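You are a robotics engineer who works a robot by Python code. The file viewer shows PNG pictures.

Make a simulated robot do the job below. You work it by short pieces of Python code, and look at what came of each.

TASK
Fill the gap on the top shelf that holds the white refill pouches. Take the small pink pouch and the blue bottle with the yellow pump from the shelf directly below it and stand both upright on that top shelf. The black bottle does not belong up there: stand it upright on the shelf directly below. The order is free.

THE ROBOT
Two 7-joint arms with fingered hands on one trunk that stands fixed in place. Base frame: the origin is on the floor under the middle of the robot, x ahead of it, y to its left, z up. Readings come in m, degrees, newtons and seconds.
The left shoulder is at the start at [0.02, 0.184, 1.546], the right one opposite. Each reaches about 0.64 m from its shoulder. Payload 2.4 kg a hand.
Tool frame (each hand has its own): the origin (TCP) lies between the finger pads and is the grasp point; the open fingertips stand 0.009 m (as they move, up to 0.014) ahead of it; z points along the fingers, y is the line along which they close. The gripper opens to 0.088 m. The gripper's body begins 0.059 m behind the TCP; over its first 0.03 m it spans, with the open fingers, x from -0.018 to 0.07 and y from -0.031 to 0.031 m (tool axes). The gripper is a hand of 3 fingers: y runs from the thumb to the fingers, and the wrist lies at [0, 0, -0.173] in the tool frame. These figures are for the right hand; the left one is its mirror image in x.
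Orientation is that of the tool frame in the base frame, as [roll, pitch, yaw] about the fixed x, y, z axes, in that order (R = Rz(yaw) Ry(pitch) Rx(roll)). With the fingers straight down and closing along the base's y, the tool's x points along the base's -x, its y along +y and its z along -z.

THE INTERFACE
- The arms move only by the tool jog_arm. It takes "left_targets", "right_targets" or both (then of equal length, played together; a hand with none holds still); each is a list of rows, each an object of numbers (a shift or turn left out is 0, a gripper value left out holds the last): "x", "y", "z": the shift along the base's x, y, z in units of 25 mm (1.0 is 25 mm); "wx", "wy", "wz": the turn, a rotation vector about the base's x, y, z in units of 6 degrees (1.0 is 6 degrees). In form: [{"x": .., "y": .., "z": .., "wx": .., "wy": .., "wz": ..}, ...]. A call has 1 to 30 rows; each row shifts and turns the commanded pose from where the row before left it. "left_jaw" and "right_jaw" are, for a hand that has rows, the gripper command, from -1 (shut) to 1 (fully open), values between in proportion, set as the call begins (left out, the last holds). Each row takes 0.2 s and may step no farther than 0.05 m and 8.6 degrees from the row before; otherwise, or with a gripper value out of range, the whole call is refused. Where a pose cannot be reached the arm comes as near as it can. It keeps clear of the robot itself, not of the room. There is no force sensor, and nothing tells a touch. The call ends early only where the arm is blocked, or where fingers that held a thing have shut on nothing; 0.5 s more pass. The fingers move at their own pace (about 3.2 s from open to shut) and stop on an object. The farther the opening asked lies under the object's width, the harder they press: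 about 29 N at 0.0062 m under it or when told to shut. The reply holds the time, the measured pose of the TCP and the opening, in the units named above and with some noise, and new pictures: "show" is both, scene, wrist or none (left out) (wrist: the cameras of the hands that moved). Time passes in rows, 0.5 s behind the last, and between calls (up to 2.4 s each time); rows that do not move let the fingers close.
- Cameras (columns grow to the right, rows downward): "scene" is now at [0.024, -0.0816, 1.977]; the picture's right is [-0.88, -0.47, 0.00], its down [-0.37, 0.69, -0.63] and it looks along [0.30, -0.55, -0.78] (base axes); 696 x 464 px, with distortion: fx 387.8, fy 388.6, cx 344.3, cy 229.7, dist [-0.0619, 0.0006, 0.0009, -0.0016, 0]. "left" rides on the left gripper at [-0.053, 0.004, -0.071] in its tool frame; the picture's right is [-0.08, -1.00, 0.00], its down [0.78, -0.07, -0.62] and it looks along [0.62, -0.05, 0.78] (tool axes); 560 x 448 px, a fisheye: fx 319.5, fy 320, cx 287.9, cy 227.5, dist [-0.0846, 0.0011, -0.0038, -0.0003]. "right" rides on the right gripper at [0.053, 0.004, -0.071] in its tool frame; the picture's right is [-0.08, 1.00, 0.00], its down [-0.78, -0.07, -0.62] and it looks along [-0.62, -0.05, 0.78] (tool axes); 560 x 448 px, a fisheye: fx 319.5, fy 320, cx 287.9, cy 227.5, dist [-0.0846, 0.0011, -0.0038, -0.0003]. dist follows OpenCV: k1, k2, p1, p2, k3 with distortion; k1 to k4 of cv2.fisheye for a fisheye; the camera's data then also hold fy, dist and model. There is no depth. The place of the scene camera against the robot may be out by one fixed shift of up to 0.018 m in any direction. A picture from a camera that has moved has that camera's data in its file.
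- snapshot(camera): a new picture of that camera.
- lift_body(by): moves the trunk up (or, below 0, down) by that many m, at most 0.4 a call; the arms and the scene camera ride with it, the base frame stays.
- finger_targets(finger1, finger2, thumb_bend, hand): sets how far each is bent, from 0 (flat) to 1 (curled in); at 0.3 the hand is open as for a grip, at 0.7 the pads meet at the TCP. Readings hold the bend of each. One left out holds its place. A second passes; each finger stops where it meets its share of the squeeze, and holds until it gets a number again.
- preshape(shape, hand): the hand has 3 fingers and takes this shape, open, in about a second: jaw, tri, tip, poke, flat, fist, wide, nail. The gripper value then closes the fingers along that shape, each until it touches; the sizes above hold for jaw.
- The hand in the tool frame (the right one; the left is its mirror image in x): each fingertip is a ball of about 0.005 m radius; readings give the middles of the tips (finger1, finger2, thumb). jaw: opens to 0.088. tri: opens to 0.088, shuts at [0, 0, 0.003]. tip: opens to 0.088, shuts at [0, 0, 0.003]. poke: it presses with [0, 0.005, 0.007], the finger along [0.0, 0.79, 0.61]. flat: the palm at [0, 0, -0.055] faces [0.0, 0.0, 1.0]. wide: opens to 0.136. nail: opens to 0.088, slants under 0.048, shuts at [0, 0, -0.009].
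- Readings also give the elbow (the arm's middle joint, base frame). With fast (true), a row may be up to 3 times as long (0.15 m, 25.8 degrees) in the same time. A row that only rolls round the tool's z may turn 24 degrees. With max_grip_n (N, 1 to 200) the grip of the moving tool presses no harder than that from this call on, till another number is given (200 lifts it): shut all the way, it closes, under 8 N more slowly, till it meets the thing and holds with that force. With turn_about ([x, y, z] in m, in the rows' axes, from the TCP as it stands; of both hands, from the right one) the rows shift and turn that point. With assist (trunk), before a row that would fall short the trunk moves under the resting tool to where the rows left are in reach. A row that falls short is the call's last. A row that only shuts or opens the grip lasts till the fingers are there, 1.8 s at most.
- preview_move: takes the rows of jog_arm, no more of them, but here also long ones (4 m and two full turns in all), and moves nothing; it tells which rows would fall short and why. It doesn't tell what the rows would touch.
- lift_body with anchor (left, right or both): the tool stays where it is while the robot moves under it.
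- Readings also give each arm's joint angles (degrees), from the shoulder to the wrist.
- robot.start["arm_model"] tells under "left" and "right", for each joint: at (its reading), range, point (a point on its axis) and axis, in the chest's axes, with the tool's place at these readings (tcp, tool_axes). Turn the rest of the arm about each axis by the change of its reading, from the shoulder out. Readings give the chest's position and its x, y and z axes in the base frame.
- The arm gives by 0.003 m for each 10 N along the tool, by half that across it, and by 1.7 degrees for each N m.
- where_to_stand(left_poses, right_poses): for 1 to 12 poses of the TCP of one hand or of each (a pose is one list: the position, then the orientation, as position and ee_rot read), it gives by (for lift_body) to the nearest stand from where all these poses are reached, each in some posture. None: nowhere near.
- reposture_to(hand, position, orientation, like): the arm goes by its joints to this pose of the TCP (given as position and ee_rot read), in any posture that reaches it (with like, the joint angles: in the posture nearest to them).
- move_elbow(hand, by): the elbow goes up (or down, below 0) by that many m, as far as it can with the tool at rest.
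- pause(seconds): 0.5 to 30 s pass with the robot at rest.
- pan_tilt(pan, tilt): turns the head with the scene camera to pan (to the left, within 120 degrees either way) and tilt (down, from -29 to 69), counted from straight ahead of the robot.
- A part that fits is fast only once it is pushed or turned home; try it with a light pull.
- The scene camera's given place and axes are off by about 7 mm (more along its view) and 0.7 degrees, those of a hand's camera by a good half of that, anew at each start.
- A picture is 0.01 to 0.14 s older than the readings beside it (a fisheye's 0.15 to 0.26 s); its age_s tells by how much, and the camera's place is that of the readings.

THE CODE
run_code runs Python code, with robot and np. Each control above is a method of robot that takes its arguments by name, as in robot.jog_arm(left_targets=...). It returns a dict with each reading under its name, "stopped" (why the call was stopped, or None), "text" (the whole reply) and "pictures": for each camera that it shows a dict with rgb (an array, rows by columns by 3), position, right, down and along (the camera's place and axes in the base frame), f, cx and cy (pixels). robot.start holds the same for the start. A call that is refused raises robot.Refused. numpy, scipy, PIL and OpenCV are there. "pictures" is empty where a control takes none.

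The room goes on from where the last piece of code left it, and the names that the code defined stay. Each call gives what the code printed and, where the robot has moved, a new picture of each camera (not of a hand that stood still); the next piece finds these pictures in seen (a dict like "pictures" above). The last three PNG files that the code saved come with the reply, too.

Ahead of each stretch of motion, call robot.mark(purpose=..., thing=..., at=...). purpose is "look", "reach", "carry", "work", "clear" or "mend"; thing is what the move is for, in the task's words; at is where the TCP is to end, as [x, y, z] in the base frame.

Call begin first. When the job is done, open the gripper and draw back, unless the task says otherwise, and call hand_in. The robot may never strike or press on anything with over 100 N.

Request:
begin()

```text
The code runs in /workdir/runs/start0.
clock: 0.0
left_position: [0.2252, -0.0156, 1.6676]
left_ee_rot: [-179.9, 0.0, 180.0]
left_width: 0.0877
left_shape: jaw
left_bend: [0.3, 0.3, 0.3]
left_fingertips: [[-0.0082, 0.0491, 0.0025], [0.008, 0.0484, 0.0022], [-0.0006, -0.0502, 0.0032]]
left_joint angles: [146.2, 3.6, 88.6, 67.9, 143.5, 110.3, -16.1]
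left_elbow: [0.153, 0.1709, 1.7454]
right_position: [0.2407, -0.3326, 1.7112]
right_ee_rot: [180.0, 0.0, -180.0]
right_width: 0.0881
right_shape: jaw
right_bend: [0.3, 0.3, 0.3]
right_fingertips: [[0.0077, 0.0483, 0.0032], [-0.0075, 0.0488, 0.0042], [-0.0002, -0.0504, 0.0029]]
right_joint angles: [168.8, 3.0, -40.6, 56.9, 5.4, -112.6, -128.4]
right_elbow: [0.087, -0.2124, 1.7762]
trunk travel left (down, up): [-0.759, 0.071]
chest position: [-0.0008, -0.001, 1.5447]
chest axes: [[1.0, 0.0002, -0.0002], [-0.0002, 1.0, 0.0001], [0.0002, -0.0001, 1.0]]
head pan, tilt: [-61.8, 51.1]
at 0 s; pictures: scene, right, left
```

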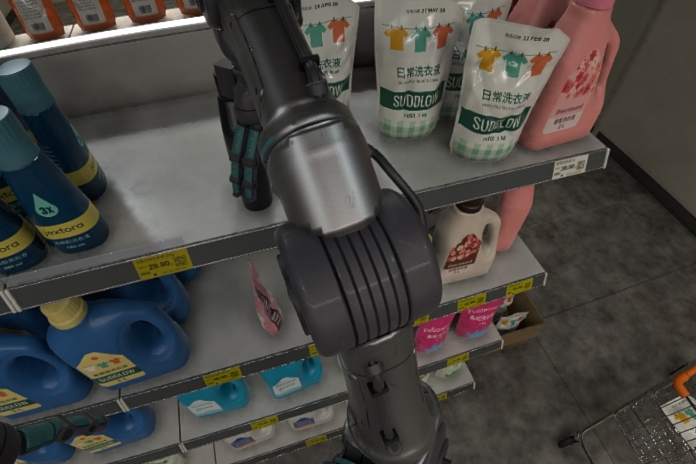

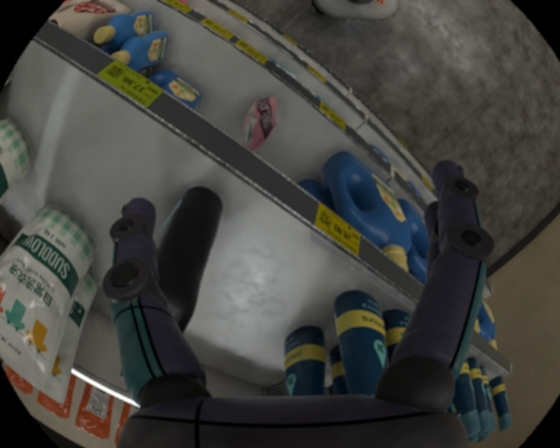

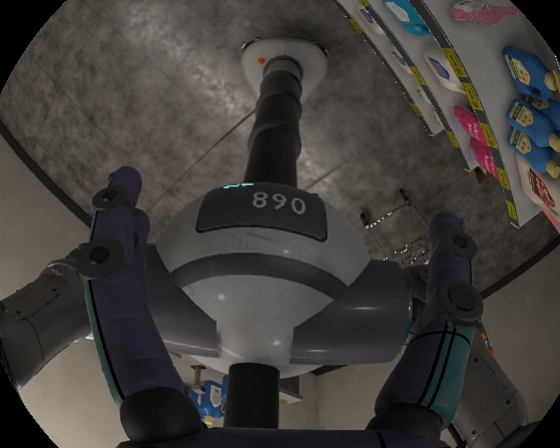

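```python
import json, cv2
from PIL import Image
s=robot.start
for k,v in s.items():
    if k=='pictures':
        for c,p in v.items():
            print(c,{kk:(vv if kk!='rgb' else vv.shape) for kk,vv in p.items()})
    else: print(k,v)
print([m for m in dir(robot) if not m.startswith('_')])
P0=s['pictures']
for c in P0:
    im=Image.fromarray(P0[c]['rgb']); im=im.resize((im.width*2,im.height*2),Image.LANCZOS); im.save(f'{c}0.png')
```

```text
stopped None
text clock: 0.0
left_position: [0.2252, -0.0156, 1.6676]
left_ee_rot: [-179.9, 0.0, 180.0]
left_width: 0.0877
left_shape: jaw
left_bend: [0.3, 0.3, 0.3]
left_fingertips: [[-0.0082, 0.0491, 0.0025], [0.008, 0.0484, 0.0022], [-0.0006, -0.0502, 0.0032]]
left_joint angles: [146.2, 3.6, 88.6, 67.9, 143.5, 110.3, -16.1]
left_elbow: [0.153, 0.1709, 1.7454]
right_position: [0.2407, -0.3326, 1.7112]
right_ee_rot: [180.0, 0.0, -180.0]
right_width: 0.0881
right_shape: jaw
right_bend: [0.3, 0.3, 0.3]
right_fingertips: [[0.0077, 0.0483, 0.0032], [-0.0075, 0.0488, 0.0042], [-0.0002, -0.0504, 0.0029]]
right_joint angles: [168.8, 3.0, -40.6, 56.9, 5.4, -112.6, -128.4]
right_elbow: [0.087, -0.2124, 1.7762]
trunk travel left (down, up): [-0.759, 0.071]
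chest position: [-0.0008, -0.001, 1.5447]
chest axes: [[1.0, 0.0002, -0.0002], [-0.0002, 1.0, 0.0001], [0.0002, -0.0001, 1.0]]
head pan, tilt: [-61.8, 51.1]
clock 0.0
left_position [0.2252, -0.0156, 1.6676]
left_ee_rot [-179.9, 0.0, 180.0]
left_width 0.0877
left_shape jaw
left_bend [0.3, 0.3, 0.3]
left_fingertips [[-0.0082, 0.0491, 0.0025], [0.008, 0.0484, 0.0022], [-0.0006, -0.0502, 0.0032]]
left_joint angles [146.2, 3.6, 88.6, 67.9, 143.5, 110.3, -16.1]
left_elbow [0.153, 0.1709, 1.7454]
right_position [0.2407, -0.3326, 1.7112]
right_ee_rot [180.0, 0.0, -180.0]
right_width 0.0881
right_shape jaw
right_bend [0.3, 0.3, 0.3]
right_fingertips [[0.0077, 0.0483, 0.0032], [-0.0075, 0.0488, 0.0042], [-0.0002, -0.0504, 0.0029]]
right_joint angles [168.8, 3.0, -40.6, 56.9, 5.4, -112.6, -128.4]
right_elbow [0.087, -0.2124, 1.7762]
trunk travel left (down, up) [-0.759, 0.071]
chest position [-0.0008, -0.001, 1.5447]
chest axes [[1.0, 0.0002, -0.0002], [-0.0002, 1.0, 0.0001], [0.0002, -0.0001, 1.0]]
head pan, tilt [-61.8, 51.1]
scene {'position': array([ 0.024 , -0.0816,  1.977 ]), 'right': array([-8.812e-01, -4.727e-01,  1.000e-04]), 'down': array([-0.368 ,  0.6858, -0.6278]), 'along': array([ 0.2967, -0.5533, -0.7783]), 'f': 387.8, 'cx': 344.3, 'cy': 229.7, 'fy': 388.6, 'dist': array([-0.0619,  0.0006,  0.0009, -0.0016,  0.    ]), 'model': 'radial', 'age_s': 0.021, 'rgb': (464, 696, 3)}
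right {'position': array([ 0.1856, -0.3272,  1.7822]), 'right': array([8.220e-02, 9.966e-01, 3.000e-04]), 'down': array([ 0.7812, -0.0647,  0.6209]), 'along': array([ 0.6188, -0.0509, -0.7839]), 'f': 319.5, 'cx': 287.9, 'cy': 227.5, 'fy': 320.0, 'dist': array([-0.0846,  0.0011, -0.0038, -0.0003]), 'model': 'fisheye', 'age_s': 0.233, 'rgb': (448, 560, 3)}
left {'position': array([ 0.2789, -0.0101,  1.7386]), 'right': array([ 0.0861, -0.9963, -0.0012]), 'down': array([-0.7809, -0.0682,  0.6208]), 'along': array([-0.6186, -0.0525, -0.784 ]), 'f': 319.5, 'cx': 287.9, 'cy': 227.5, 'fy': 320.0, 'dist': array([-0.0846,  0.0011, -0.0038, -0.0003]), 'model': 'fisheye', 'age_s': 0.24, 'rgb': (448, 560, 3)}
arm_model {'left': {'at': [146.15, 3.6, 88.58, 67.93, 143.48, 110.3, -16.13], 'range': [[-66.0, 170.0], [-23.0, 147.0], [-147.0, 147.0], [2.0, 144.0], [-164.0, 164.0], [-115.0, 115.0], [-172.0, 172.0]], 'point': [[0.0197, 0.1233, 0.0002], [0.0197, 0.1844, 0.0002], [0.0596, 0.189, 0.0597], [0.1541, 0.1733, 0.1995], [0.1855, 0.121, 0.2438], [0.2245, -0.0143, 0.2959], [0.2245, -0.0143, 0.2409]], 'axis': [[0.0, -1.0, 0.0001], [-0.8306, 0.0, 0.5569], [-0.5558, -0.0628, -0.829], [0.8295, 0.0247, -0.558], [-0.2603, 0.901, -0.347], [0.9607, 0.2776, 0.0001], [-0.0001, 0.0, 1.0]], 'slides': [False, False, False, False, False, False, False], 'tcp': [0.2246, -0.0143, 0.1228], 'tool_axes': [[-1.0, 0.0002, -0.0001], [0.0002, 1.0, 0.0], [0.0001, 0.0, -1.0]]}, 'right': {'at': [168.8, 3.02, -40.65, 56.85, 5.42, -112.58, -128.38], 'range': [[-66.0, 170.0], [-23.0, 147.0], [-147.0, 147.0], [2.0, 144.0], [-164.0, 164.0], [-115.0, 115.0], [-172.0, 172.0]], 'point': [[0.0197, -0.1231, 0.0002], [0.0197, -0.1842, 0.0002], [0.0336, -0.188, 0.0705], [0.0854, -0.2138, 0.2298], [0.1302, -0.2462, 0.2811], [0.2388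, -0.3323, 0.3388], [0.2388, -0.3323, 0.2838]], 'axis': [[0.0, -1.0, 0.0001], [0.981, 0.0, -0.194], [0.1937, -0.0526, 0.9796], [0.6468, 0.7577, -0.0872], [0.7235, -0.5734, 0.3843], [-0.6211, -0.7837, 0.0], [0.0003, -0.0003, -1.0]], 'slides': [False, False, False, False, False, False, False], 'tcp': [0.2389, -0.3323, 0.1657], 'tool_axes': [[-1.0, 0.0003, -0.0003], [0.0003, 1.0, -0.0003], [0.0003, -0.0003, -1.0]]}}
['Refused', 'start']
at 0 s; pictures: scene0.png, right0.png, left0.png
```

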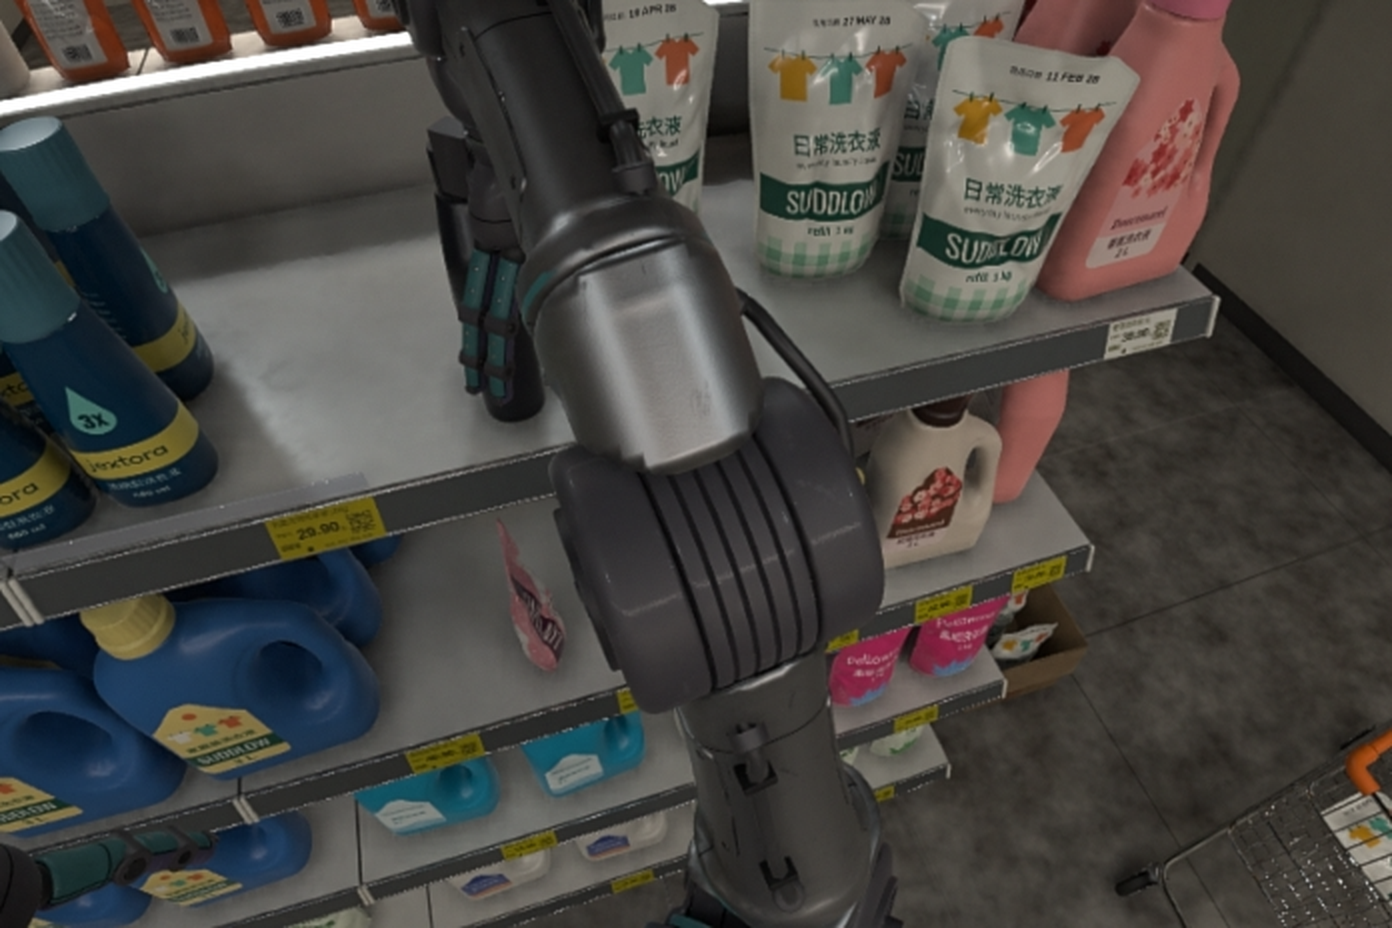

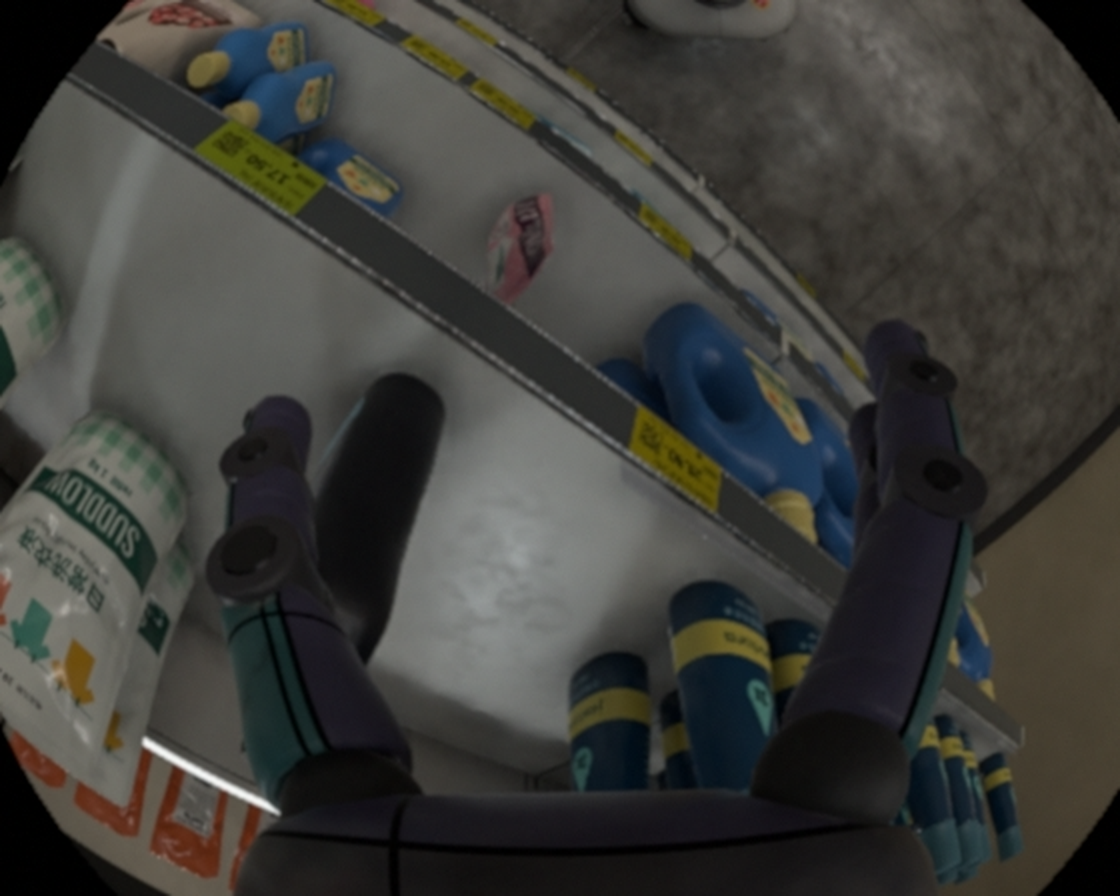

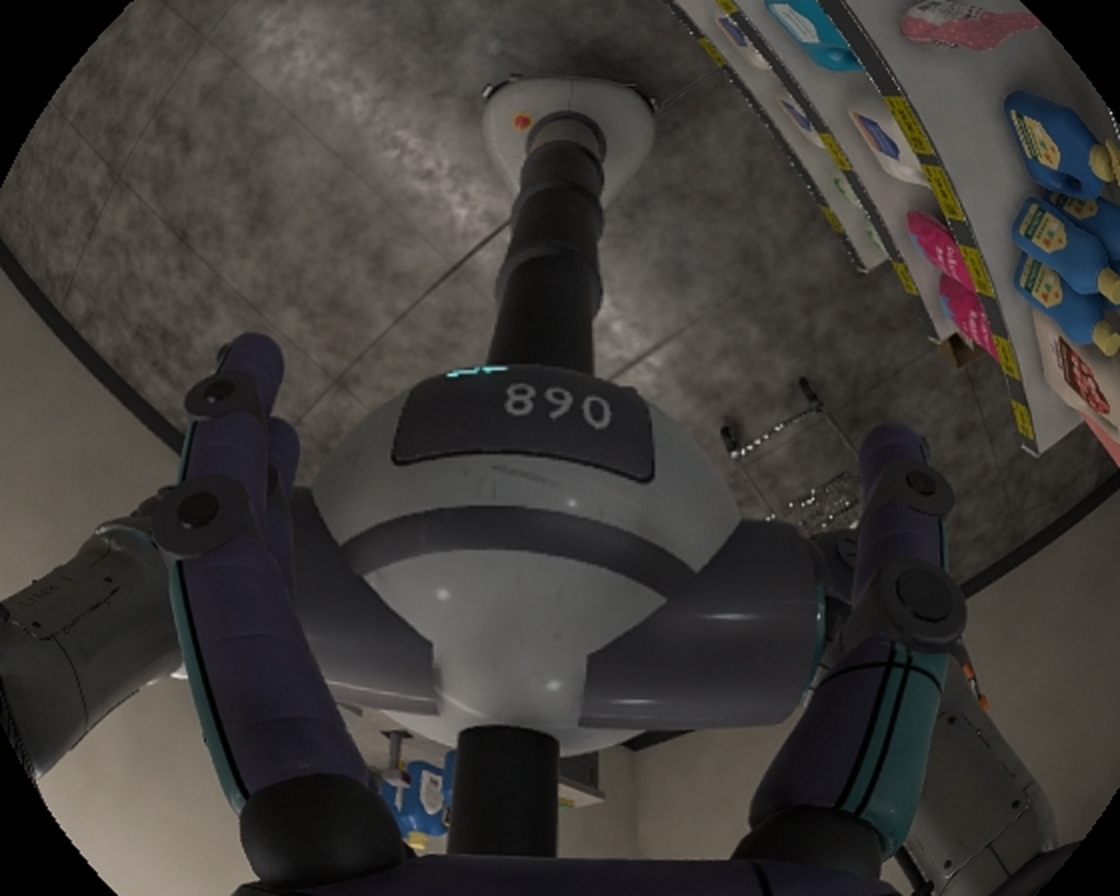

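```python
from scipy.spatial.transform import Rotation as Rot
from scipy.optimize import least_squares
def Kof(p): return np.array([[p['f'],0,p['cx']],[0,p['fy'],p['cy']],[0,0,1.]])
def Rof(p): return np.stack([p['right'],p['down'],p['along']],1)
def ray(p,uv):
    a=np.array(uv,float).reshape(1,1,2)
    if p['model']=='fisheye':
        xd=(uv[0]-p['cx'])/p['f']; yd=(uv[1]-p['cy'])/p['fy']; td=np.hypot(xd,yd); k=p['dist']; t=td
        for _ in range(30):
            f=t*(1+k[0]*t**2+k[1]*t**4+k[2]*t**6+k[3]*t**8)-td
            t-=f/(1+3*k[0]*t**2+5*k[1]*t**4+7*k[2]*t**6+9*k[3]*t**8)
        d=np.array([np.sin(t)*xd/max(td,1e-9),np.sin(t)*yd/max(td,1e-9),np.cos(t)])
    else:
        n=cv2.undistortPoints(a,Kof(p),np.array(p['dist'],float)).ravel(); d=np.array([n[0],n[1],1])
    d=Rof(p)@d
    return np.array(p['position'],float),d/np.linalg.norm(d)
def proj(p,X):
    X=np.atleast_2d(np.array(X,float)); c=(X-p['position'])@Rof(p)
    if p['model']=='fisheye':
        r=np.hypot(c[:,0],c[:,1]); t=np.arctan2(r,c[:,2]); k=p['dist']
        td=t*(1+k[0]*t**2+k[1]*t**4+k[2]*t**6+k[3]*t**8)
        return np.stack([p['cx']+p['f']*td*c[:,0]/np.maximum(r,1e-9),p['cy']+p['fy']*td*c[:,1]/np.maximum(r,1e-9)],1)
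    return cv2.projectPoints(c.reshape(-1,1,3),np.zeros(3),np.zeros(3),Kof(p),np.array(p['dist'],float))[0].reshape(-1,2)
def tri(*obs):
    A=np.zeros((3,3));b=np.zeros(3);rs=[ray(p,uv) for p,uv in obs]
    for o,d in rs:
        M=np.eye(3)-np.outer(d,d);A+=M;b+=M@o
    X=np.linalg.solve(A,b)
    return X.round(4),[round(float(np.linalg.norm(np.cross(X-o,d))),4) for o,d in rs]
def onz(p,uv,z):
    o,d=ray(p,uv); return (o+d*(z-o[2])/d[2]).round(4)
def crop(p,box,k,name,gain=1.0,grid=10,gamma=1.0):
    im=p['rgb'] if isinstance(p,dict) else p
    x0,y0,x1,y1=box
    a=np.clip(255*(im[y0:y1,x0:x1].astype(float)/255)**gamma*gain,0,255).astype(np.uint8)
    a=cv2.resize(a,None,fx=k,fy=k,interpolation=cv2.INTER_CUBIC).copy()
    if grid:
        for x in range(-(-x0//grid)*grid,x1,grid):
            X=int((x-x0+.5)*k); cv2.line(a,(X,0),(X,8),(255,255,0),1)
            if x%(2*grid)==0: cv2.putText(a,str(x),(X-12,20),0,.4,(255,255,0),1)
            for y in range(-(-y0//grid)*grid,y1,grid):
                cv2.circle(a,(X,int((y-y0+.5)*k)),1,(0,255,255),-1)
        for y in range(-(-y0//grid)*grid,y1,grid):
            Y=int((y-y0+.5)*k); cv2.line(a,(0,Y),(8,Y),(255,255,0),1)
            if y%(2*grid)==0: cv2.putText(a,str(y),(10,Y+4),0,.4,(255,255,0),1)
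    Image.fromarray(a).save(name)
def snap(c,n=3):
    ps=[robot.snapshot(camera=c)['pictures'][c] for _ in range(n)]
    p=dict(ps[-1]); p['rgb']=np.mean([q['rgb'] for q in ps],0).round().astype(np.uint8)
    for k in ['position','right','down','along']: p[k]=np.mean([q[k] for q in ps],0)
    return p
S0,R0,L0=P0['scene'],P0['right'],P0['left']
crop(S0,(100,180,340,400),5,'a.png',1.3)
crop(R0,(180,20,420,280),4,'b.png',1.3)
crop(L0,(420,0,560,240),5,'c.png',1.2)
```

```text
at 0 s; pictures: a.png, b.png, c.png
```

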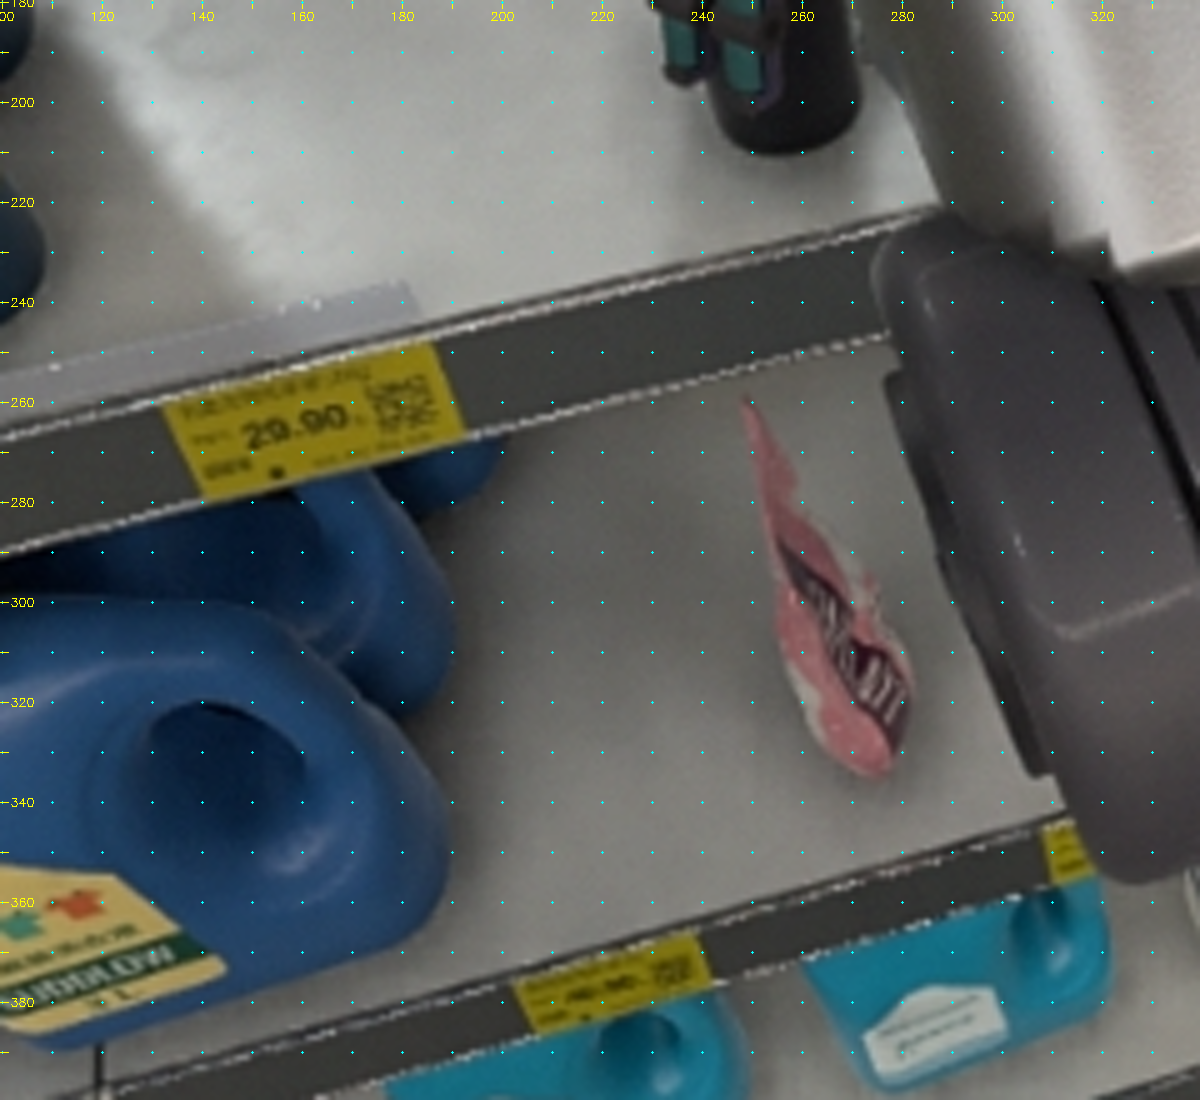

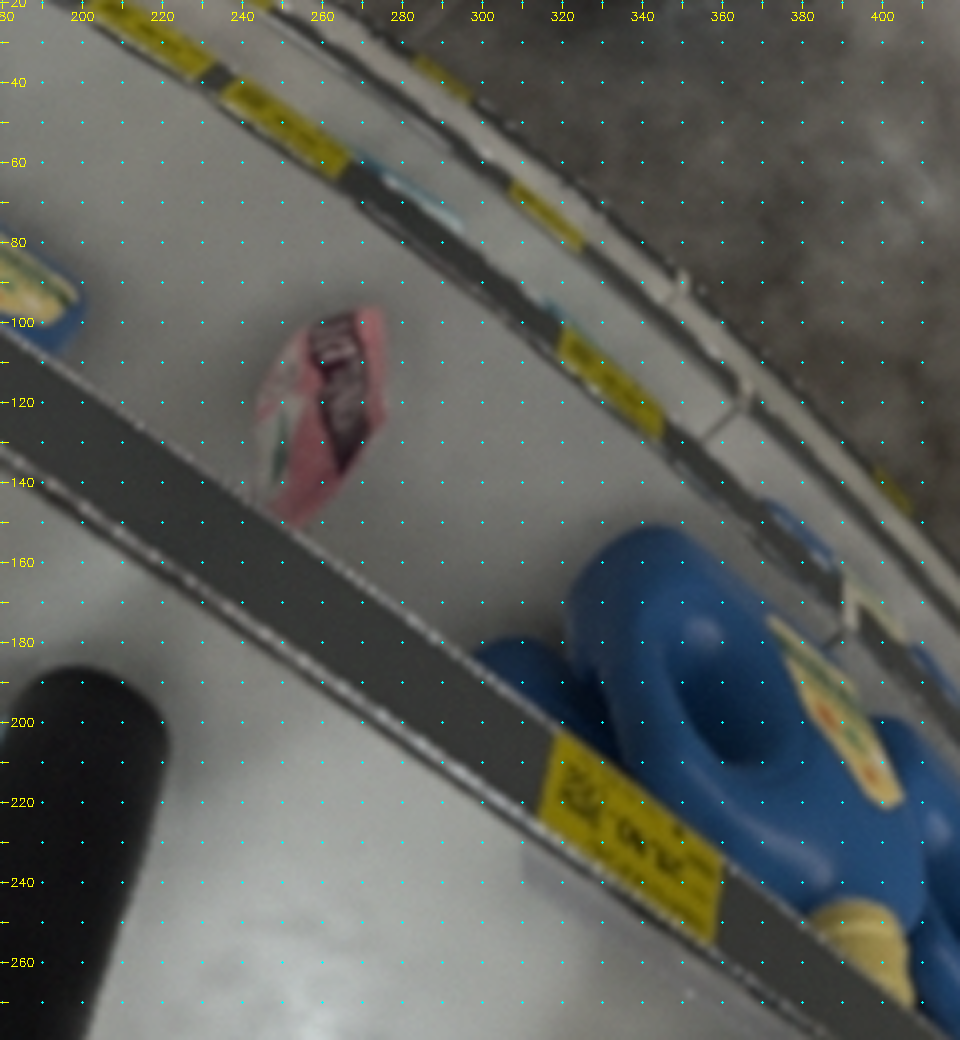

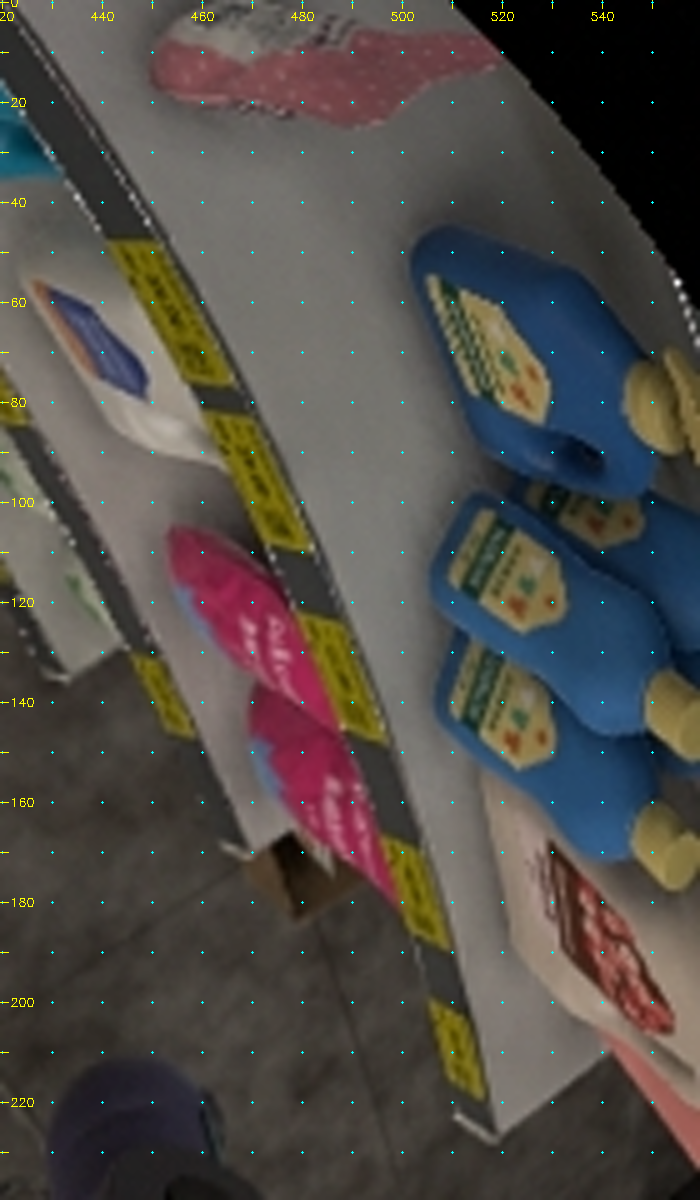

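```python
print('top tag TR',tri((S0,(186,247.5)),(R0,(314,223))))
print('top tag BR',tri((S0,(193,266)),(R0,(319,202))))
print('top tag TL',tri((S0,(132,260.5)),(R0,(357,255.5))))
print('top tag BL',tri((S0,(140,279.5)),(R0,(360,235))))
print('2nd tag TR',tri((S0,(238.5,366.5)),(R0,(318.5,110))))
print('2nd tag BR',tri((S0,(242,376)),(R0,(320,101.5))))
print('2nd tag TL',tri((S0,(202.5,376.5)),(R0,(344,130))))
print('2nd tag BL',tri((S0,(206.5,386.5)),(R0,(345,121.5))))
print('2nd tag2 TL',tri((S0,(308,346)),(R0,(264,64)),(L0,(451,47.5))))
print('2nd tag2 BL',tri((S0,(310,355.5)),(R0,(267,56.5)),(L0,(441,47.5))))
print('2nd corner',tri((S0,(546,273)),(L0,(519,226))))
crop(S0,(400,100,640,320),5,'a.png',1.3)
crop(R0,(20,0,300,240),4,'b.png',1.3)
crop(S0,(180,0,340,220),5,'c.png',1.2,gamma=.6)
```

```text
top tag TR (array([ 0.4766, -0.3122,  1.4076]), [0.0005, 0.0005])
top tag BR (array([ 0.4655, -0.3014,  1.3691]), [0.0003, 0.0003])
top tag TL (array([ 0.5459, -0.2432,  1.4086]), [0.0017, 0.0017])
top tag BL (array([ 0.5375, -0.2316,  1.367 ]), [0.0019, 0.0019])
2nd tag TR (array([ 0.4463, -0.2657,  0.9453]), [0.0014, 0.0014])
2nd tag BR (array([ 0.4342, -0.2564,  0.9084]), [0.001, 0.001])
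2nd tag TL (array([ 0.508 , -0.197 ,  0.9542]), [0.0002, 0.0002])
2nd tag BL (array([ 0.4988, -0.1865,  0.9125]), [0.0018, 0.0018])
2nd tag2 TL (array([ 0.2941, -0.3899,  1.0288]), [0.0124, 0.0034, 0.0127])
2nd tag2 BL (array([ 0.2841, -0.3833,  0.9879]), [0.0116, 0.0072, 0.0129])
2nd corner (array([-0.211 , -0.9127,  1.0175]), [0.0104, 0.0104])
at 0 s; pictures: a.png, b.png, c.png
```

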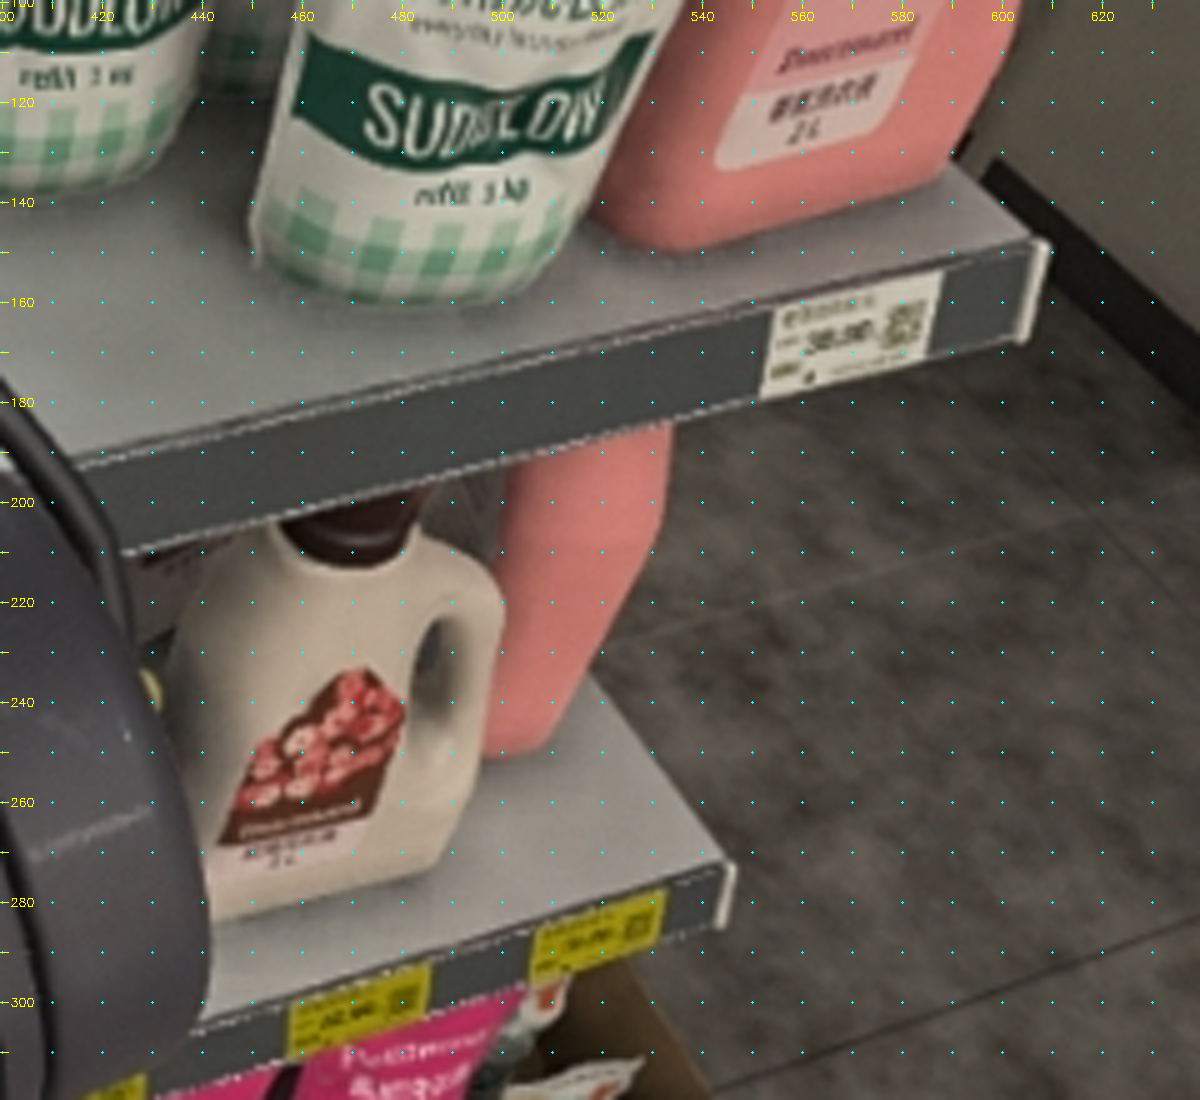

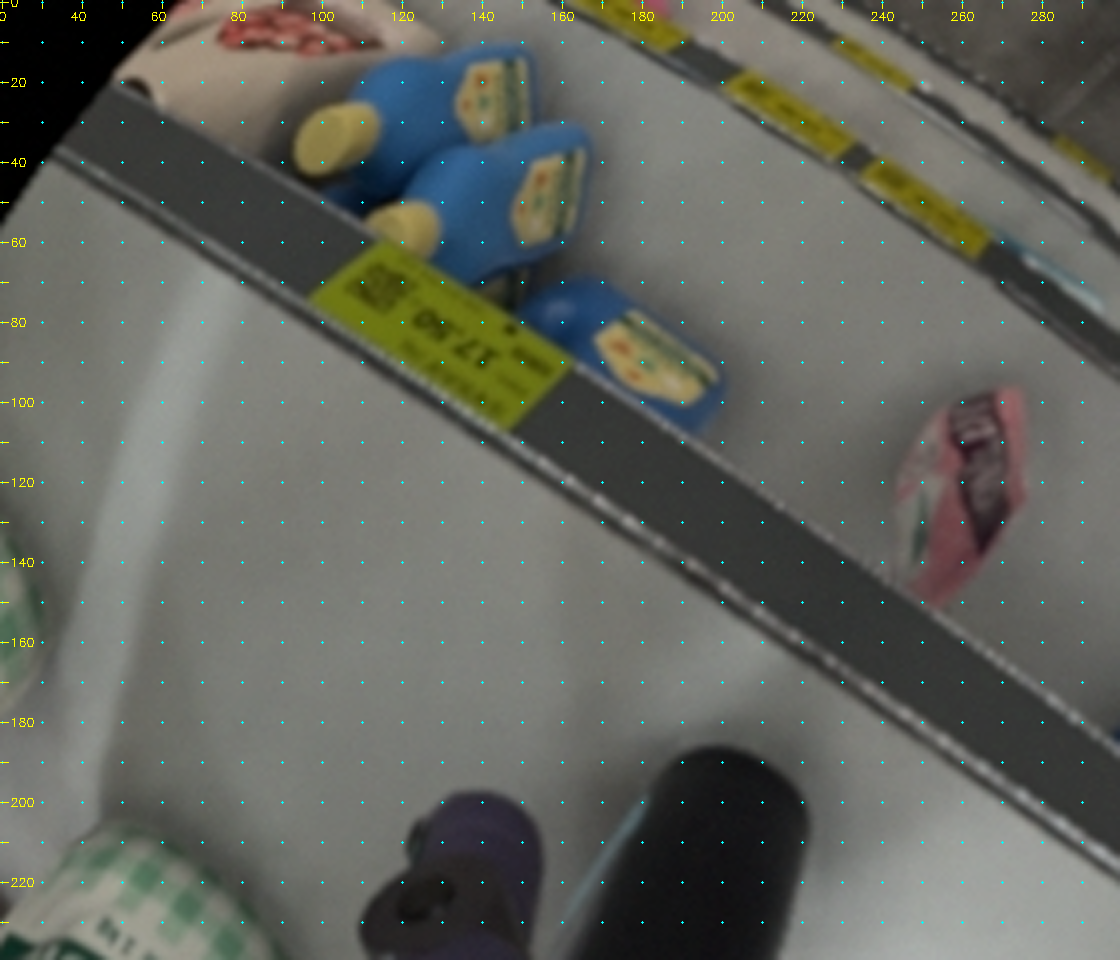

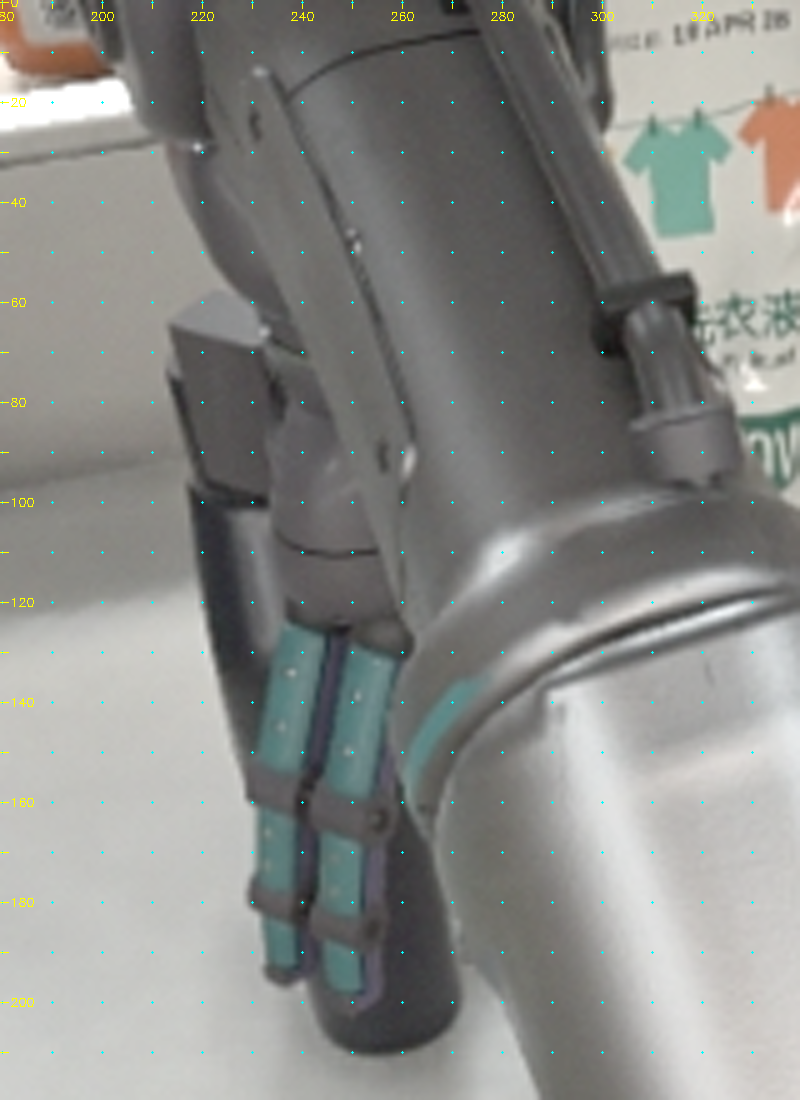

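```python
VIEWS={'S0':('scene',S0),'R0':('right',R0),'L0':('left',L0)}
TAG=[] # view, tag, corner, uv
def addtag(v,t,**c):
    for k,uv in c.items(): TAG.append((v,t,k,uv))
addtag('S0','A',TR=(186,247.5),BR=(193,266),TL=(132,260.5),BL=(140,279.5))
addtag('R0','A',TR=(314,223),BR=(319,202),TL=(357,255.5),BL=(360,235))
addtag('R0','B',TL=(146.5,107),BL=(162.5,89.5),TR=(97,75.5),BR=(114,59))
addtag('S0','C',TL=(554.5,161),TR=(588,153.7),BR=(584.5,171),BL=(551.5,179.3))
addtag('S0','a',TR=(238.5,366.5),BR=(242,376),TL=(202.5,376.5),BL=(206.5,386.5))
addtag('R0','a',TR=(318.5,110),BR=(320,101.5),TL=(344,130),BL=(345,121.5))
addtag('S0','b',TL=(308,346),BL=(310,355.5))
addtag('R0','b',TL=(264,64),BL=(267,56.5),TR=(235,45),BR=(239,38))
addtag('L0','b',BL=(441.5,47.5),TL=(451,47.5),TR=(466,76),BR=(458,76.5))
addtag('R0','c',TL=(228,40),BL=(233,33.5),TR=(200.5,23),BR=(206,16.5))
addtag('L0','c',BL=(460,82),TL=(469,82),TR=(481,109),BR=(473,109))
addtag('R0','d',TL=(186,13.5),BL=(191.5,8))
addtag('L0','d',BL=(479,122.5),TL=(488,123.5),TR=(497,148))
addtag('S0','d',TR=(428.5,314.5))
addtag('L0','e',BL=(496,167),TL=(503,169),TR=(509,189.5),BR=(502,186))
addtag('S0','e',TL=(457.5,300.5),TR=(485.5,292.5),BR=(484.5,302.5),BL=(457,311))
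addtag('L0','f',BL=(506,199),TL=(512,202),TR=(516,219.5),BR=(510,216))
addtag('S0','f',TL=(506.5,285.5),TR=(533,277.5),BR=(531,287),BL=(505,295.5))
FREE={} # name -> list of (view,uv)
KNOWN=[] # view, X, uv, sigma
CE={c:np.zeros(6) for c in ['scene','right','left']}
def corr(p,cam,e=None):
    e=CE[cam] if e is None else e
    q=dict(p);R=Rof(p);R2=R@Rot.from_rotvec(e[3:]).as_matrix()
    q['position']=np.array(p['position'])+R@e[:3];q['right'],q['down'],q['along']=R2.T
    return q
def BA(verbose=True):
    global SH,U,D,FP
    tags=sorted({t for _,t,_,_ in TAG}); cams=['scene','right','left']; fn=list(FREE)
    def unpack(x):
        e={c:x[6*i:6*i+6] for i,c in enumerate(cams)}
        sh=dict(zip(['psi','d1','z1','d2','z2','dd','dz','w'],x[18:26]))
        sh['u']=dict(zip(tags,x[26:26+len(tags)]))
        return e,sh,dict(zip(fn,x[26+len(tags):].reshape(-1,3)))
    def res(x):
        e,sh,fp=unpack(x); u=np.array([np.cos(sh['psi']),np.sin(sh['psi']),0]); d=np.array([u[1],-u[0],0])
        cv={v:corr(p,c,e[c]) for v,(c,p) in VIEWS.items()}
        r=[]
        for v,t,k,uv in TAG:
            dd,zz=(sh['d1'],sh['z1']) if t.isupper() else (sh['d2'],sh['z2'])
            if k[0]=='B': dd=dd-sh['dd'];zz=zz-sh['dz']
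            X=u*(sh['u'][t]+(.5 if k[1]=='L' else -.5)*sh['w'])+d*dd+[0,0,zz]
            r+=list((proj(cv[v],X)[0]-uv)/0.7)
        for n in fn:
            for v,uv in FREE[n]: r+=list((proj(cv[v],fp[n])[0]-uv)/1.0)
        for v,X,uv,sg in KNOWN: r+=list((proj(cv[v],X)[0]-uv)/sg)
        for c in cams:
            sp,sr=(0.010,np.radians(.6)) if c=='scene' else (0.003,np.radians(.35))
            r+=list(e[c][:3]/sp)+list(e[c][3:]/sr)
        return np.array(r)
    x0=np.r_[np.zeros(18),np.pi/4,.53,1.42,.49,1.0,.015,.04,.09,np.zeros(len(tags))]
    for n in fn: x0=np.r_[x0,tri(*[(corr(VIEWS[v][1],VIEWS[v][0]),uv) for v,uv in FREE[n]])[0]]
    o=least_squares(res,x0,x_scale=0.01); o=least_squares(res,o.x,x_scale=0.01,loss='soft_l1',f_scale=2.)
    e,SH,FP=unpack(o.x); CE.update(e)
    sd=np.sqrt(np.diag(np.linalg.inv(o.jac.T@o.jac)))
    U=np.array([np.cos(SH['psi']),np.sin(SH['psi']),0]); D=np.array([U[1],-U[0],0])
    if verbose:
        print('rms',np.sqrt(np.mean(o.fun**2)),'max',np.abs(o.fun).max(),np.abs(o.fun).argmax()//2)
        for c in cams: print(c,(e[c][:3]*1000).round(1),np.degrees(e[c][3:]).round(2))
        print({k:(round(float(v),4) if k!='u' else {a:round(float(b),3) for a,b in v.items()}) for k,v in SH.items()},'psi deg',np.degrees(SH['psi'])); print('sd',sd[18:26].round(4))
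        for n in fn: print(n,sf(FP[n]))
def sf(X): X=np.array(X); return np.array([X@U,X@D,X[2]]).round(4)
def bf(u,d,z): return U*u+D*d+np.array([0,0,z])
BA()
Sc,Rc,Lc=corr(S0,'scene'),corr(R0,'right'),corr(L0,'left')
print('black front bottom',sf(onz(Sc,(257,210),SH['z1'])),sf(onz(Rc,(203,186.5),SH['z1'])))
print('black sides',sf(onz(Sc,(243,202),SH['z1'])),sf(onz(Sc,(272,197),SH['z1'])))
print('pouch front bottom',sf(onz(Sc,(274,334),SH['z2'])),sf(onz(Rc,(272,96),SH['z2'])),sf(onz(Lc,(450,15),SH['z2'])))
print('pump front bottom',sf(onz(Rc,(201,94),SH['z2'])),sf(onz(Rc,(169,69),SH['z2'])),sf(onz(Lc,(502,50),SH['z2'])),sf(onz(Lc,(516,90),SH['z2'])))
def tool(r,h='right'): return np.array(r[h+'_position']),Rot.from_euler('xyz',r[h+'_ee_rot'],degrees=True).as_matrix()
for h in ['right','left']:
    p,R=tool(s,h); T=p+np.array(s[h+'_fingertips'])@R.T
    print(h,proj(S0,T).round(1),proj(Sc,T).round(1))
```

```text
rms 0.9838163095811412 max 6.517365144433062 47
scene [ -1.8 -10.5  13.3] [0.07 0.48 0.7 ]
right [-0.5  0.9 -0.3] [-0.28 -0.1  -0.41]
left [-1.7  0.5  1.1] [-0.11 -0.43 -0.19]
{'psi': 0.7813, 'd1': 0.5417, 'z1': 1.4448, 'd2': 0.4951, 'z2': 1.0103, 'dd': 0.0145, 'dz': 0.034, 'w': 0.09, 'u': {'A': 0.143, 'B': -0.213, 'C': -0.69, 'a': 0.155, 'b': -0.116, 'c': -0.226, 'd': -0.366, 'e': -0.546, 'f': -0.706}} psi deg 44.76473454410432
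sd [0.0049 0.0051 0.007  0.0058 0.0148 0.0006 0.0011 0.0016]
black front bottom [-0.0319  0.5913  1.4448] [-0.0486  0.5903  1.4448]
black sides [-0.0101  0.6193  1.4448] [-0.0644  0.6155  1.4448]
pouch front bottom [0.0069 0.5534 1.0103] [0.0012 0.5461 1.0103] [0.0056 0.5506 1.0103]
pump front bottom [-0.1462  0.6519  1.0103] [-0.2608  0.6436  1.0103] [-0.1478  0.6612  1.0103] [-0.2789  0.65    1.0103]
right [[255.2 182.2]
 [242.9 178.3]
 [301.6 126.3]] [[250.  193. ]
 [237.2 189. ]
 [297.4 133.4]]
left [[ -3.9 518.2]
 [ 10.5 532. ]
 [108.1 399.2]] [[-16.6 552.5]
 [ -1.4 567.3]
 [ 98.6 424.6]]
at 0 s; pictures: none, as the robot has not moved
```

```python
p,R=tool(s,'right'); T=p+np.array([[0.008,0.049,0.003],[-0.008,0.049,0.003]])@R.T
KNOWN+= [('S0',T[0],(250.5,197),2.0),('S0',T[1],(236,191.5),2.0)]
p,R=tool(s,'left'); KNOWN+=[('S0',p+R@[0,-0.05,0.003],(102,423),2.5)]
BA()
AM=s['arm_model']
def fk(q,h='right',cz=1.5447):
    m=AM[h]; R=np.eye(3); t=np.zeros(3); pts=[]
    for i in range(7):
        a=np.array(m['axis'][i]); a=a/np.linalg.norm(a); p=np.array(m['point'][i])
        pts.append(R@p+t)
        th=np.radians(q[i]-m['at'][i]); K=np.array([[0,-a[2],a[1]],[a[2],0,-a[0]],[-a[1],a[0],0]])
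        Ri=np.eye(3)+np.sin(th)*K+(1-np.cos(th))*K@K
        t=t+R@(p-Ri@p); R=R@Ri
    off=np.array([0,0,cz])
    return R@np.array(m['tcp'])+t+off, R@np.array(m['tool_axes']).T, np.array(pts)+off
LIM=np.array(AM['right']['range'])
def ik(p,R,q0,cz,h='right',w=0.0005):
    q0=np.clip(np.array(q0,float),LIM[:,0]+.01,LIM[:,1]-.01)
    def f(q):
        a,b,_=fk(q,h,cz); return np.r_[(a-p)*10,Rot.from_matrix(b@R.T).as_rotvec(),w*np.radians(q-q0)]
    o=least_squares(f,q0,bounds=(LIM[:,0],LIM[:,1]),x_scale=30)
    return o.x,np.linalg.norm(o.fun[:3])/10,np.degrees(np.linalg.norm(o.fun[3:6]))
def ori(yaw=0,pitch=0,roll=0):
    # yaw: to the left from the shelf's inward normal; pitch: down; camera on top
    z=np.cos(np.radians(yaw))*D+np.sin(np.radians(yaw))*U; x=np.array([0,0,1.])
    z2=z*np.cos(np.radians(pitch))-x*np.sin(np.radians(pitch)); x2=x*np.cos(np.radians(pitch))+z*np.sin(np.radians(pitch))
    return np.stack([x2,np.cross(z2,x2),z2],1)@Rot.from_euler('z',roll,degrees=True).as_matrix()
def eul(R): return Rot.from_matrix(R).as_euler('xyz',degrees=True)
np.set_printoptions(suppress=True,linewidth=160)
rng=np.random.default_rng(0)
def allik(p,R,cz,n=25):
    out=[]
    for _ in range(n):
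        q,e,er=ik(p,R,rng.uniform(LIM[:,0],LIM[:,1]),cz)
        if e<.002 and er<.5: out.append(q)
    return out
for roll in (0,180):
    print('roll',roll)
    for q in sorted(allik(bf(-0.04,0.50,1.54),ori(10,0,roll),1.60),key=lambda q:fk(q,cz=1.6)[2][3][2]):
        print(q.round(0),sf(fk(q,cz=1.6)[2][3]))
```

```text
rms 0.9728679815424467 max 6.493987089724637 47
scene [ -0.3 -12.6   8.2] [0.05 0.43 0.67]
right [-1.2  2.8 -1.8] [-0.27 -0.14 -0.46]
left [-2.9  0.1  0.1] [-0.11 -0.4  -0.2 ]
{'psi': 0.7819, 'd1': 0.5445, 'z1': 1.4441, 'd2': 0.498, 'z2': 1.0035, 'dd': 0.0146, 'dz': 0.0343, 'w': 0.091, 'u': {'A': 0.145, 'B': -0.215, 'C': -0.697, 'a': 0.157, 'b': -0.117, 'c': -0.229, 'd': -0.371, 'e': -0.553, 'f': -0.715}} psi deg 44.79952866111715
sd [0.0046 0.0049 0.0057 0.0056 0.0131 0.0006 0.001  0.0013]
roll 0
[  22.  -18. -134.  142.    6.   59. -121.] [-0.0014  0.1791  1.3913]
[170. 146.  21. 142. -15.  65. -47.] [-0.2223  0.2385  1.4059]
[146. 108.  23. 142. -18.  78.  -4.] [-0.2899  0.2967  1.5335]
[ 114.   98.   48.  142.  163.  -82. -172.] [-0.2882  0.3112  1.579 ]
[102.  97.  59. 142. -17.  82.  10.] [-0.287   0.3131  1.586 ]
[  88.   96.   73.  142.  163.  -83. -168.] [-0.2856  0.3149  1.5925]
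[ 58.  96. 101. 142. -16.  84.  15.] [-0.2827  0.3179  1.6041]
[ 58.  96. 102. 142. -16.  84.  15.] [-0.2827  0.3179  1.6042]
[  37.   97.  121.  142.  164.  -85. -162.] [-0.2799  0.3201  1.6128]
[ 34.  97. 124. 142. -16.  85.  18.] [-0.2794  0.3205  1.6145]
[  8. 101. 147. 142. -15.  86.  24.] [-0.2708  0.3252  1.6357]
[ 117.  -18.  -46.  142. -164.  -85.  -42.] [0.0768 0.2571 1.6906]
[ 117.  -18.  -46.  142. -164.  -85.  -42.] [0.0768 0.2571 1.6906]
[121. -14. -42. 142.  15.  86. 133.] [0.0646 0.2647 1.7048]
[143.  19. -25. 142.   4.  93.  91.] [-0.0702  0.3167  1.7621]
roll 180
[   8.   -0. -147.  142.   -3.   58.   87.] [-0.0866  0.1918  1.3661]
[   8.   -0. -147.  142.   -3.   58.   87.] [-0.0866  0.1918  1.3661]
[150. 112.  21. 142. -18.  77. 172.] [-0.2882  0.2916  1.5191]
[150. 112.  21. 142. -18.  77. 172.] [-0.2882  0.2916  1.5191]
[150. 112.  21. 142. -18.  77. 172.] [-0.2882  0.2916  1.5191]
[150. 112.  21. 142. -18.  77. 172.] [-0.2882  0.2916  1.5191]
[142. 106.  25. 142. 162. -79.  -1.] [-0.2905  0.3001  1.5436]
[135. 102.  30. 142. 162. -80.   2.] [-0.2904  0.3044  1.5568]
[  72.   96.   88.  142.  -17.   83. -166.] [-0.2842  0.3165  1.5988]
[ 63.  96.  97. 142. 164. -84.  15.] [-0.2832  0.3174  1.6021]
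[ 55.  96. 104. 142. 164. -84.  16.] [-0.2823  0.3182  1.6053]
[ 53.  96. 106. 142. 164. -84.  16.] [-0.2821  0.3184  1.6061]
[   8.  101.  147.  142.  -15.   86. -156.] [-0.2708  0.3252  1.6357]
[111. -23. -51. 142.  17.  82. -34.] [0.0921 0.2457 1.667 ]
[111. -23. -51. 142.  17.  82. -34.] [0.0921 0.2457 1.667 ]
[ 151.   38.  -20.  142.   -2.   94. -110.] [-0.1454  0.3312  1.7492]
[140.  15. -26. 142.   6.  93. -84.] [-0.0523  0.312   1.7609]
at 0 s; pictures: none, as the robot has not moved
```

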